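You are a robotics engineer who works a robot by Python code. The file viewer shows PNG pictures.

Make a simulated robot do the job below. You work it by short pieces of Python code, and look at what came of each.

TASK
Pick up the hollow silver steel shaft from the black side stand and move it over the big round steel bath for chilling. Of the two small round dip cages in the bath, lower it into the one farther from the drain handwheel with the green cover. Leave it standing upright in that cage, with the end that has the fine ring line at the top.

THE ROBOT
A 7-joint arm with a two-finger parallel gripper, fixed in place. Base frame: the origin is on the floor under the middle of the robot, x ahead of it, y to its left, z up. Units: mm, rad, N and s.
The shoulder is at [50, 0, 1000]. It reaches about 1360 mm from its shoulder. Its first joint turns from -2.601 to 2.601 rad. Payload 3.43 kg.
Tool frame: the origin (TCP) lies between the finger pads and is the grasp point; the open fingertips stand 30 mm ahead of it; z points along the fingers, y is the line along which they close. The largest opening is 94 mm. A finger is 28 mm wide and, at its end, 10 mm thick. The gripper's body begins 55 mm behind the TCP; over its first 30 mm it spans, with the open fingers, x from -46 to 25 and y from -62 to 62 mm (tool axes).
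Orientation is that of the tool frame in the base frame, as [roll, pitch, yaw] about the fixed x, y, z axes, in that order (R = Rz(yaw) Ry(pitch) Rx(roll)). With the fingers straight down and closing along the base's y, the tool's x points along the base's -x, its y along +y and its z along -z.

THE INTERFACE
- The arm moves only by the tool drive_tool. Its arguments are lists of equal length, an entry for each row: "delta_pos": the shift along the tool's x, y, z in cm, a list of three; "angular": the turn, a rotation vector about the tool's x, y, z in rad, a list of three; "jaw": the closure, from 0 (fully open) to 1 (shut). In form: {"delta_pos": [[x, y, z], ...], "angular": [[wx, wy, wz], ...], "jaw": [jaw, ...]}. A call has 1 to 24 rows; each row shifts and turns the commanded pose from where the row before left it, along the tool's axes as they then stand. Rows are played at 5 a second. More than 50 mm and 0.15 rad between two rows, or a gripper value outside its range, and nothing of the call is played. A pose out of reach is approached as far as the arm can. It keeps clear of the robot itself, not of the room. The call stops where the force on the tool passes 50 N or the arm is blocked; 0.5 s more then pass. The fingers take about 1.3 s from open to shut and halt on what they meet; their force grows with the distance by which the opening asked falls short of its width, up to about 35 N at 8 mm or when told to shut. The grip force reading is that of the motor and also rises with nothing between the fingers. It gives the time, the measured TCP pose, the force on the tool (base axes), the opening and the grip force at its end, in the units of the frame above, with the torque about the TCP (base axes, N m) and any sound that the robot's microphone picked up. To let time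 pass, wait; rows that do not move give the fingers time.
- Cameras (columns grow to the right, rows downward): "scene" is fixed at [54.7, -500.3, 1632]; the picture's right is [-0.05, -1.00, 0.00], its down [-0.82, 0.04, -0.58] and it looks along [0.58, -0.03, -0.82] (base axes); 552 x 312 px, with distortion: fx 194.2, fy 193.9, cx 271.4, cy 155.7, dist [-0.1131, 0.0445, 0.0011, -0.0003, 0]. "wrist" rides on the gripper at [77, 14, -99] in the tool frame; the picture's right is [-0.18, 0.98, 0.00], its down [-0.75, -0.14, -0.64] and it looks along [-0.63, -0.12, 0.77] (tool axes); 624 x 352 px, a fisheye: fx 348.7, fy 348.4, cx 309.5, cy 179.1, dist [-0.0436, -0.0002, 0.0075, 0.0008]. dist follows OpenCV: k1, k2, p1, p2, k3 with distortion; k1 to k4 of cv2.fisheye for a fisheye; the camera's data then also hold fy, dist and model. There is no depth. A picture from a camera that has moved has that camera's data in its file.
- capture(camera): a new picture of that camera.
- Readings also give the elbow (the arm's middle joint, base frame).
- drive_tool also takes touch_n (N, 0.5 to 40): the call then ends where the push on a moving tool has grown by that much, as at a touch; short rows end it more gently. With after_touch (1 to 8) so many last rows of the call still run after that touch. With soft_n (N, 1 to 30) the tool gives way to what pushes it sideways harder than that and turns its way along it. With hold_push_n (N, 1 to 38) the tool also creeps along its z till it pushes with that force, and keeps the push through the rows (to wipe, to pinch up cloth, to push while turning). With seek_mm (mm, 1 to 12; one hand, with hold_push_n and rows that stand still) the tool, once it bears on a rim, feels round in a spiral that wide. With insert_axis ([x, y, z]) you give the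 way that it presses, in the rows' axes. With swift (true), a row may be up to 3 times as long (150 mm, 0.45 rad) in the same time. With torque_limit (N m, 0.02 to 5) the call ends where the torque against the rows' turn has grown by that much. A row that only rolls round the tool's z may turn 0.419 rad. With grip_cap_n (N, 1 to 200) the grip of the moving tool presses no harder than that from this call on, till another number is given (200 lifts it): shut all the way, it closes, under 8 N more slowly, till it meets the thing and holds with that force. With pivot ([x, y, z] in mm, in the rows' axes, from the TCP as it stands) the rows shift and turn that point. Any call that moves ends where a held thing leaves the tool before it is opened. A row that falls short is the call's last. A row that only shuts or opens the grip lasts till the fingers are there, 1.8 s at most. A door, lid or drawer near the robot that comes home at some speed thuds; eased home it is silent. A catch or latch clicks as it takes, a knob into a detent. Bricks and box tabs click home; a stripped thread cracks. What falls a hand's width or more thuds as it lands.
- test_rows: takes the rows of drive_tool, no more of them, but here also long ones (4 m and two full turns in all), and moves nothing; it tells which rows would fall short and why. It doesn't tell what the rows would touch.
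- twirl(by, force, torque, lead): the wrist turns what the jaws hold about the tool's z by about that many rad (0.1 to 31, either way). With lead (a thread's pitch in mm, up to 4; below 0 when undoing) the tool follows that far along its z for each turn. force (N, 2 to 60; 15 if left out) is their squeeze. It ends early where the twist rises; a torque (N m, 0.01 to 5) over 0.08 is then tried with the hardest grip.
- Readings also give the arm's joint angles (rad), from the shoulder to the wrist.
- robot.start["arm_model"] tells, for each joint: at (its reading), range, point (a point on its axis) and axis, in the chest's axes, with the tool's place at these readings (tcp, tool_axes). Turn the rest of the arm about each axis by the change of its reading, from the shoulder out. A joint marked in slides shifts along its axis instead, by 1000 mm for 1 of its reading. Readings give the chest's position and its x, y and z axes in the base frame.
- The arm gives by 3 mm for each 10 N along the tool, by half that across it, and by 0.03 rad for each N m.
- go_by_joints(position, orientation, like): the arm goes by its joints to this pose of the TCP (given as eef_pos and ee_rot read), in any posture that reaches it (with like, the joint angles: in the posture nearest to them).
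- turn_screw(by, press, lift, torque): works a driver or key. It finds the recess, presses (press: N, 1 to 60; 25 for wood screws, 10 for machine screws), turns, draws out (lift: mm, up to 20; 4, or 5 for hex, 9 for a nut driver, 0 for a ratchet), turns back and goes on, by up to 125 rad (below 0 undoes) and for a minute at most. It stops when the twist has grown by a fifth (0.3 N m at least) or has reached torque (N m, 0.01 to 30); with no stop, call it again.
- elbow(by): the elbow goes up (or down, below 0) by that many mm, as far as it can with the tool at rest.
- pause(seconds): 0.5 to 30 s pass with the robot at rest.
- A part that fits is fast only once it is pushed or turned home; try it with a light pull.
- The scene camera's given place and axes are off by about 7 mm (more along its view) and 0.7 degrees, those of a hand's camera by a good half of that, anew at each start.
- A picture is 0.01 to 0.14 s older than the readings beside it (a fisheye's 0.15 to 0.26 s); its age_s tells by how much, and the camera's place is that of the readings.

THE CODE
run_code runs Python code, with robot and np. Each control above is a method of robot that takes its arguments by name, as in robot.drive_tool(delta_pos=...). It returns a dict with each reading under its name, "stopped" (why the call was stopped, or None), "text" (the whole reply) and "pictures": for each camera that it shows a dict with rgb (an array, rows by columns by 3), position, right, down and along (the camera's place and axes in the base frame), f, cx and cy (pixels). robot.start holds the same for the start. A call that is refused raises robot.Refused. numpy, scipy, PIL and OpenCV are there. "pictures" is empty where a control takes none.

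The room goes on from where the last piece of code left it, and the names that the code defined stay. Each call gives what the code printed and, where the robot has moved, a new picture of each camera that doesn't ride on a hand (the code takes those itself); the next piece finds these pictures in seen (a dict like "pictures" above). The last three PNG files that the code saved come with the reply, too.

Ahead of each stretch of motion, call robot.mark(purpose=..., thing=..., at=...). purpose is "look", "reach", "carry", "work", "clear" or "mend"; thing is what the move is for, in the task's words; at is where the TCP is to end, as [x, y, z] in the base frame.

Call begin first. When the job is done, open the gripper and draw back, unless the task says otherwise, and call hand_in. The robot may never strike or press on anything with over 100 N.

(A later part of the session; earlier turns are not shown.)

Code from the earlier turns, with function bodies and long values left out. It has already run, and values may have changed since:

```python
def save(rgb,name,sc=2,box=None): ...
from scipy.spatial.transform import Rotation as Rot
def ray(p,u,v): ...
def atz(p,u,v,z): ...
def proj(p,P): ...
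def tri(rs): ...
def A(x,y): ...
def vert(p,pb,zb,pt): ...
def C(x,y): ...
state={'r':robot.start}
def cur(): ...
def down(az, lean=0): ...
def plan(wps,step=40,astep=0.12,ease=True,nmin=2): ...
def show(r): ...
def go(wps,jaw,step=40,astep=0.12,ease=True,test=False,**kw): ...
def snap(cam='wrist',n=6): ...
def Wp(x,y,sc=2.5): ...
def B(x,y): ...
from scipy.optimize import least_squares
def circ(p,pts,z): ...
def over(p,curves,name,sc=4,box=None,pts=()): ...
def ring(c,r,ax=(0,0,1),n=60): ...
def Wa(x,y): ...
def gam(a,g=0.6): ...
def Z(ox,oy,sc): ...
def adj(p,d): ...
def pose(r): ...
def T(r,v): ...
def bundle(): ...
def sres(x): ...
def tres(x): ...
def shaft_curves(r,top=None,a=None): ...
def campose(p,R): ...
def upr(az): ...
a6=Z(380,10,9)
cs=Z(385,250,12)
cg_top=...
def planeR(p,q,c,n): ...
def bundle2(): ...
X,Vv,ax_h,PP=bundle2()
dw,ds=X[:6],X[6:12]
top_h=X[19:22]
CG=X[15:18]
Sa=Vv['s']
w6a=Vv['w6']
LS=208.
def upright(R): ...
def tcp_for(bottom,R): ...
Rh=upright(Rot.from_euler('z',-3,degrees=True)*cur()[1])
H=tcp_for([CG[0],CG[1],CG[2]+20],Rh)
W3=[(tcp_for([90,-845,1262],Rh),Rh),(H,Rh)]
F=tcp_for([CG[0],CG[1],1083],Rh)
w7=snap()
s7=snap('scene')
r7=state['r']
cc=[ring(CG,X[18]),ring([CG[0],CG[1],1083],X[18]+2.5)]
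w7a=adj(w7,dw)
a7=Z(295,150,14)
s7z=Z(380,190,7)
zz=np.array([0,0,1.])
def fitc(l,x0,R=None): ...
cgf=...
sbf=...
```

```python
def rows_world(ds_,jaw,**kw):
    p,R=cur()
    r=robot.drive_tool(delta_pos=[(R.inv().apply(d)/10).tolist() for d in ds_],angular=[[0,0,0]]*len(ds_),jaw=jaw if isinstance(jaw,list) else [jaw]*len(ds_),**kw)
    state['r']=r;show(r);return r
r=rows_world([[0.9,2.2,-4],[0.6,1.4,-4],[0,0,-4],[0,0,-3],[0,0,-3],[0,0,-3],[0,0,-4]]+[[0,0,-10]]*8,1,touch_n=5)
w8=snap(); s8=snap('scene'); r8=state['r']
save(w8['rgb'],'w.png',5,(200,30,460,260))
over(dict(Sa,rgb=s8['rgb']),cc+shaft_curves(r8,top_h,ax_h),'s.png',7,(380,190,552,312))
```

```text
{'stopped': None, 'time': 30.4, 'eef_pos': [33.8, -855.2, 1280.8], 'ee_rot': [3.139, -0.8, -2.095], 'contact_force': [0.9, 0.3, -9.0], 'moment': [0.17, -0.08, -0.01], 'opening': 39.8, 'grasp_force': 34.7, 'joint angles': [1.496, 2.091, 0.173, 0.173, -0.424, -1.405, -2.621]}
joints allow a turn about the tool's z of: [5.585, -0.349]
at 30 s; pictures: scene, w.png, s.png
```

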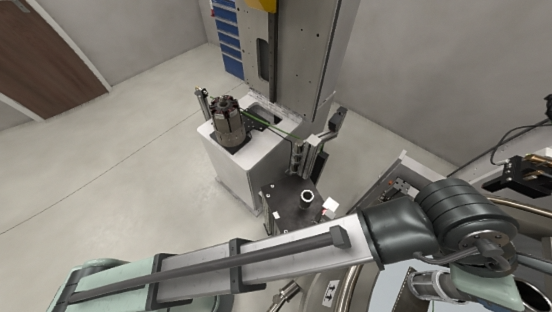

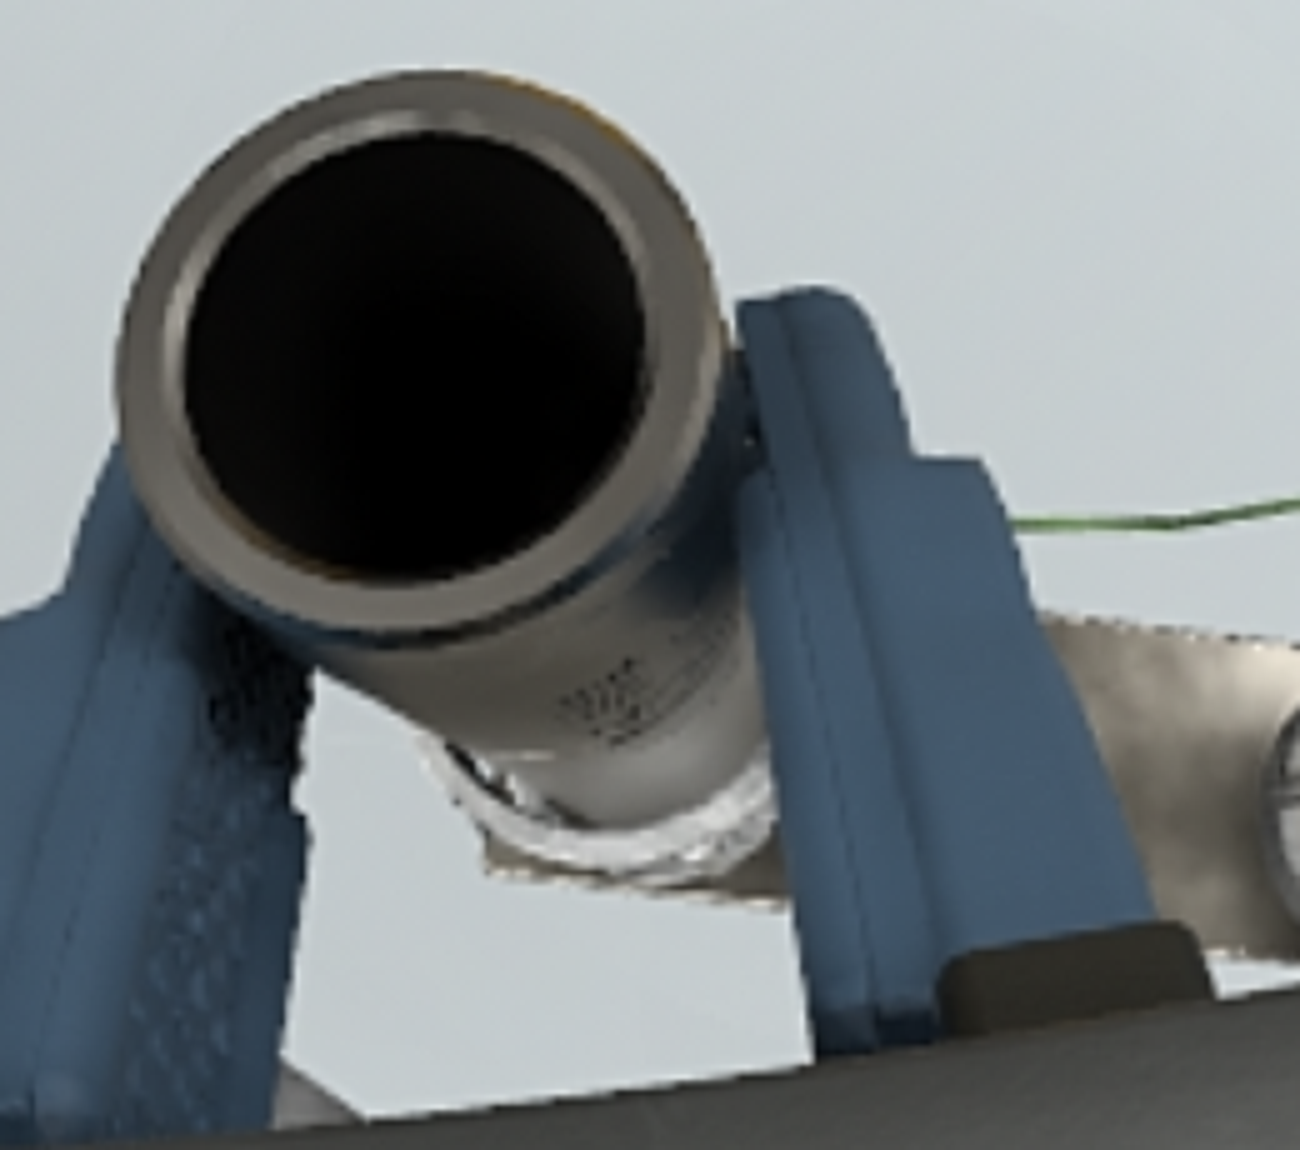

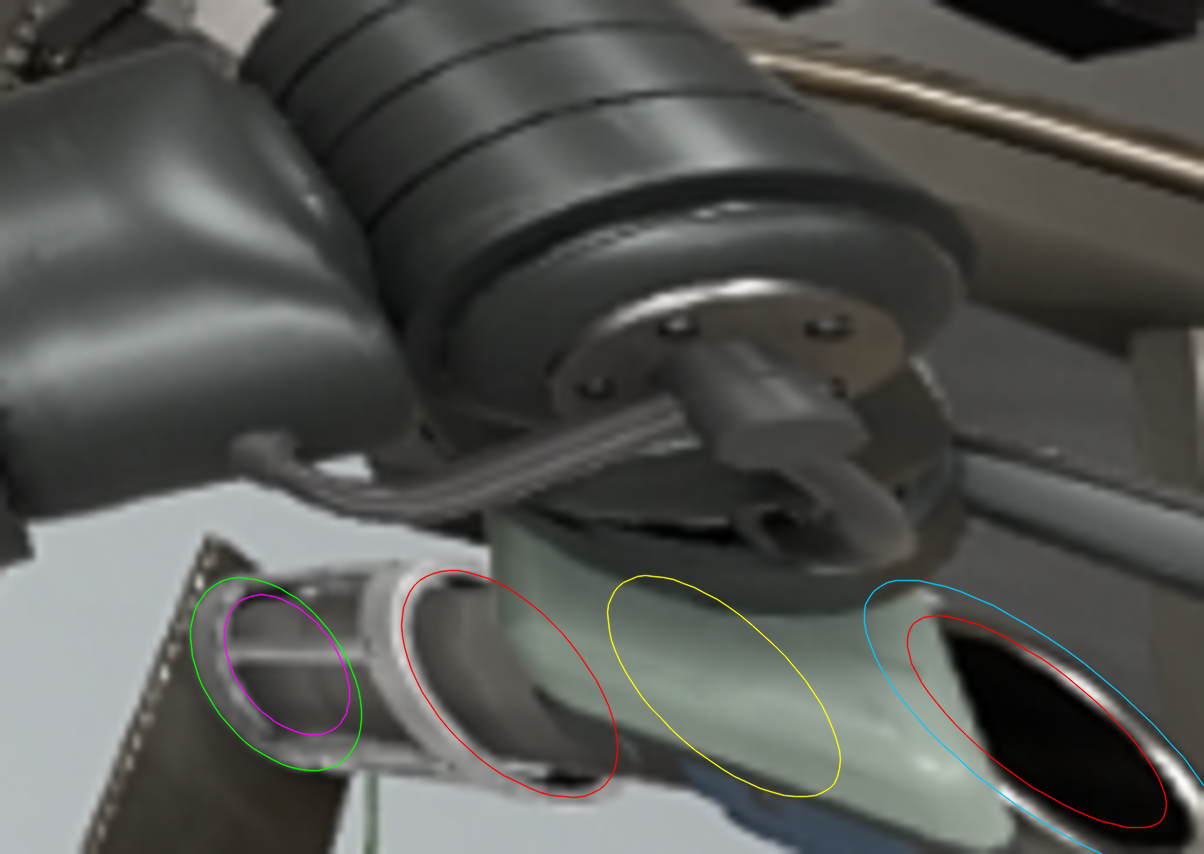

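```python
r=rows_world([[-0.5,-0.2,-2.5]]*2+[[0,0,-1.5]]*16,1,touch_n=6)
```

```text
{'stopped': "stopped in row 7: the force on the tool changed by as much as was asked; the commanded pose now lies on the row's line, as far along as the tool got", 'time': 32.3, 'eef_pos': [32.8, -854.5, 1270.1], 'ee_rot': [-3.141, -0.802, -2.098], 'contact_force': [0.0, -0.8, -6.4], 'moment': [0.06, -0.07, 0.01], 'opening': 39.8, 'grasp_force': 35.1, 'joint angles': [1.497, 2.082, 0.169, 0.169, -0.424, -1.393, -2.618]}
joints allow a turn about the tool's z of: [5.585, -0.349]
stopped in row 7: the force on the tool changed by as much as was asked; the commanded pose now lies on the row's line, as far along as the tool got
at 32 s; pictures: scene
```

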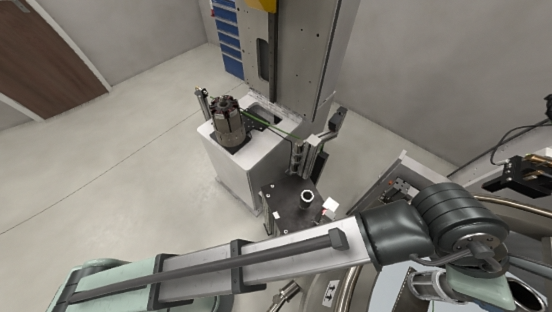

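```python
robot.mark(purpose='clear',thing='hollow silver steel shaft',at=[115,-810,1420])
r=rows_world([[0,0,-0.8],[0,0,0],[0,0,0]],[1,0.15,0.15])
p,R=cur()
if r['opening']>65:
    go([(p+[22,30,55],R),([115,-810,1420],R)],0,step=22)
w9=snap(); s9=snap('scene'); r9=state['r']
save(w9['rgb'],'w.png',2.5)
cen=np.array([22.4,-872.8,1086])
over(dict(Sa,rgb=s9['rgb']),[ring(cen+[0,0,h],20.5) for h in (0,208)],'s.png',7,(380,190,552,312))
```

```text
{'stopped': None, 'time': 33.5, 'eef_pos': [32.2, -856.0, 1271.3], 'ee_rot': [-3.141, -0.802, -2.098], 'contact_force': [-0.2, -0.2, -0.1], 'moment': [0.01, -0.05, 0.02], 'opening': 79.9, 'grasp_force': 0.1, 'joint angles': [1.497, 2.08, 0.169, 0.169, -0.424, -1.391, -2.618]}
mean force: [0.3, -0.21, 0.37]
joints allow a turn about the tool's z of: [5.585, -0.349]
{'stopped': None, 'time': 35.9, 'eef_pos': [114.5, -809.5, 1421.1], 'ee_rot': [-3.141, -0.802, -2.098], 'contact_force': [0.8, -0.6, -0.7], 'moment': [0.01, 0.01, 0.0], 'opening': 94.0, 'grasp_force': 0.1, 'joint angles': [1.374, 2.246, 0.197, 0.197, -0.496, -1.585, -2.599]}
joints allow a turn about the tool's z of: [5.585, -0.349]
at 36 s; pictures: scene, w.png, s.png
```

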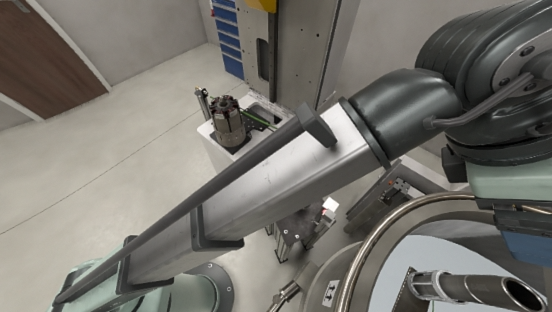

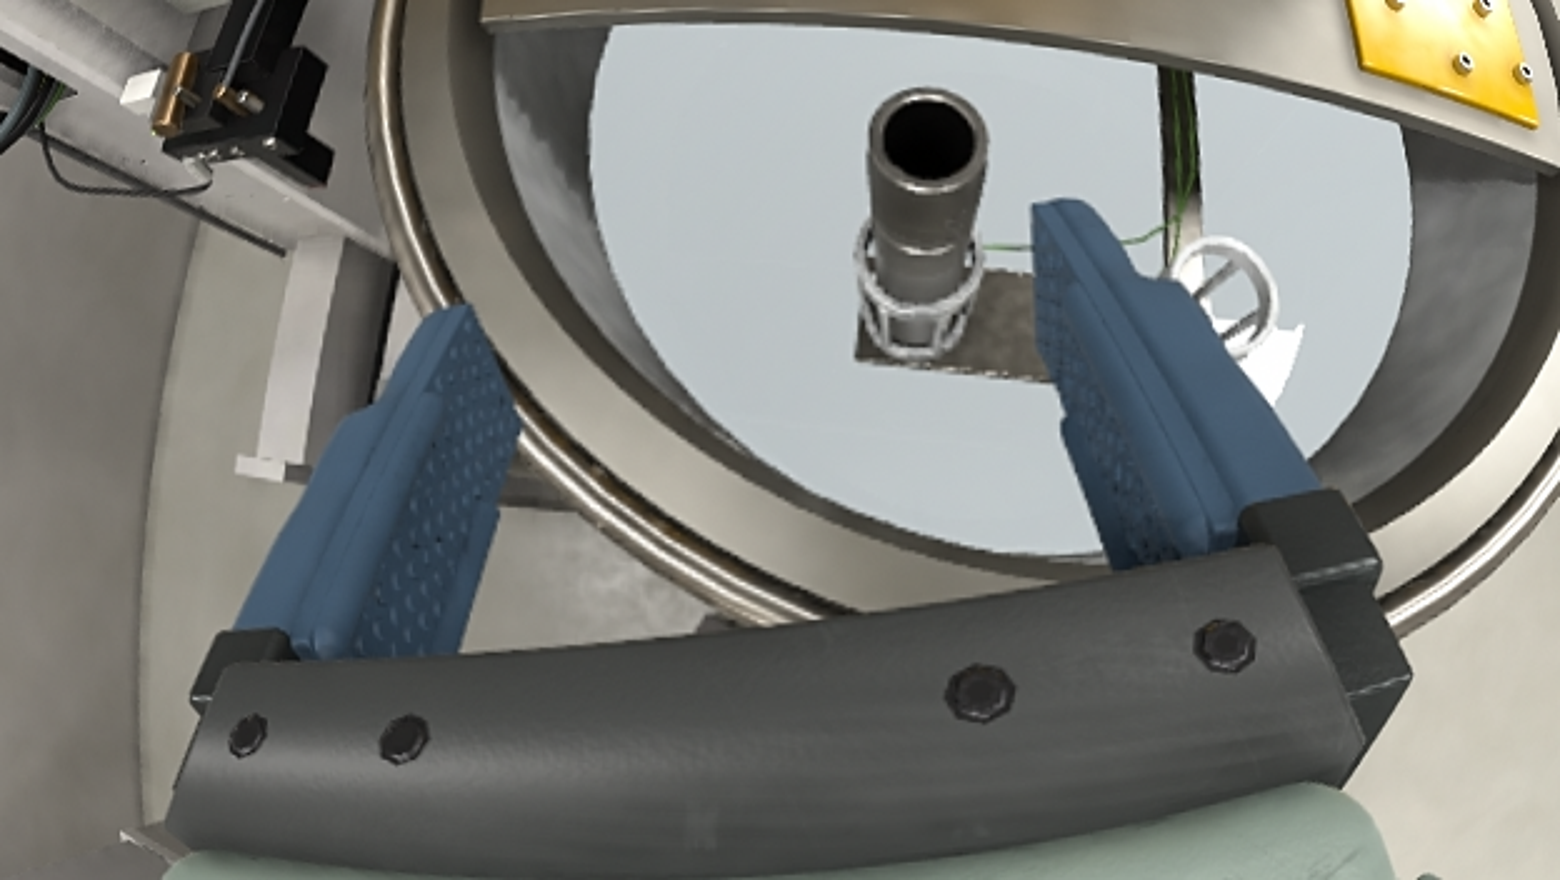

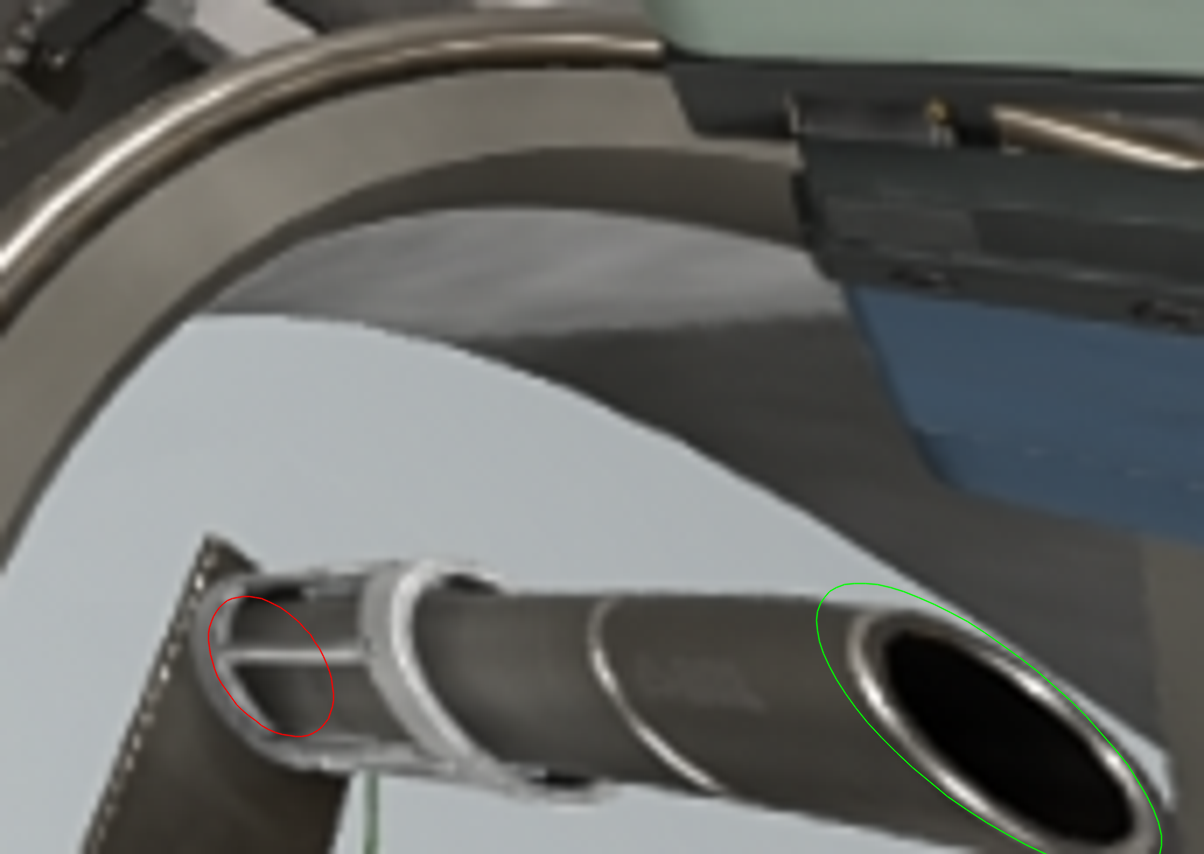

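Request:
hand_in()

```text
Handed in.
```

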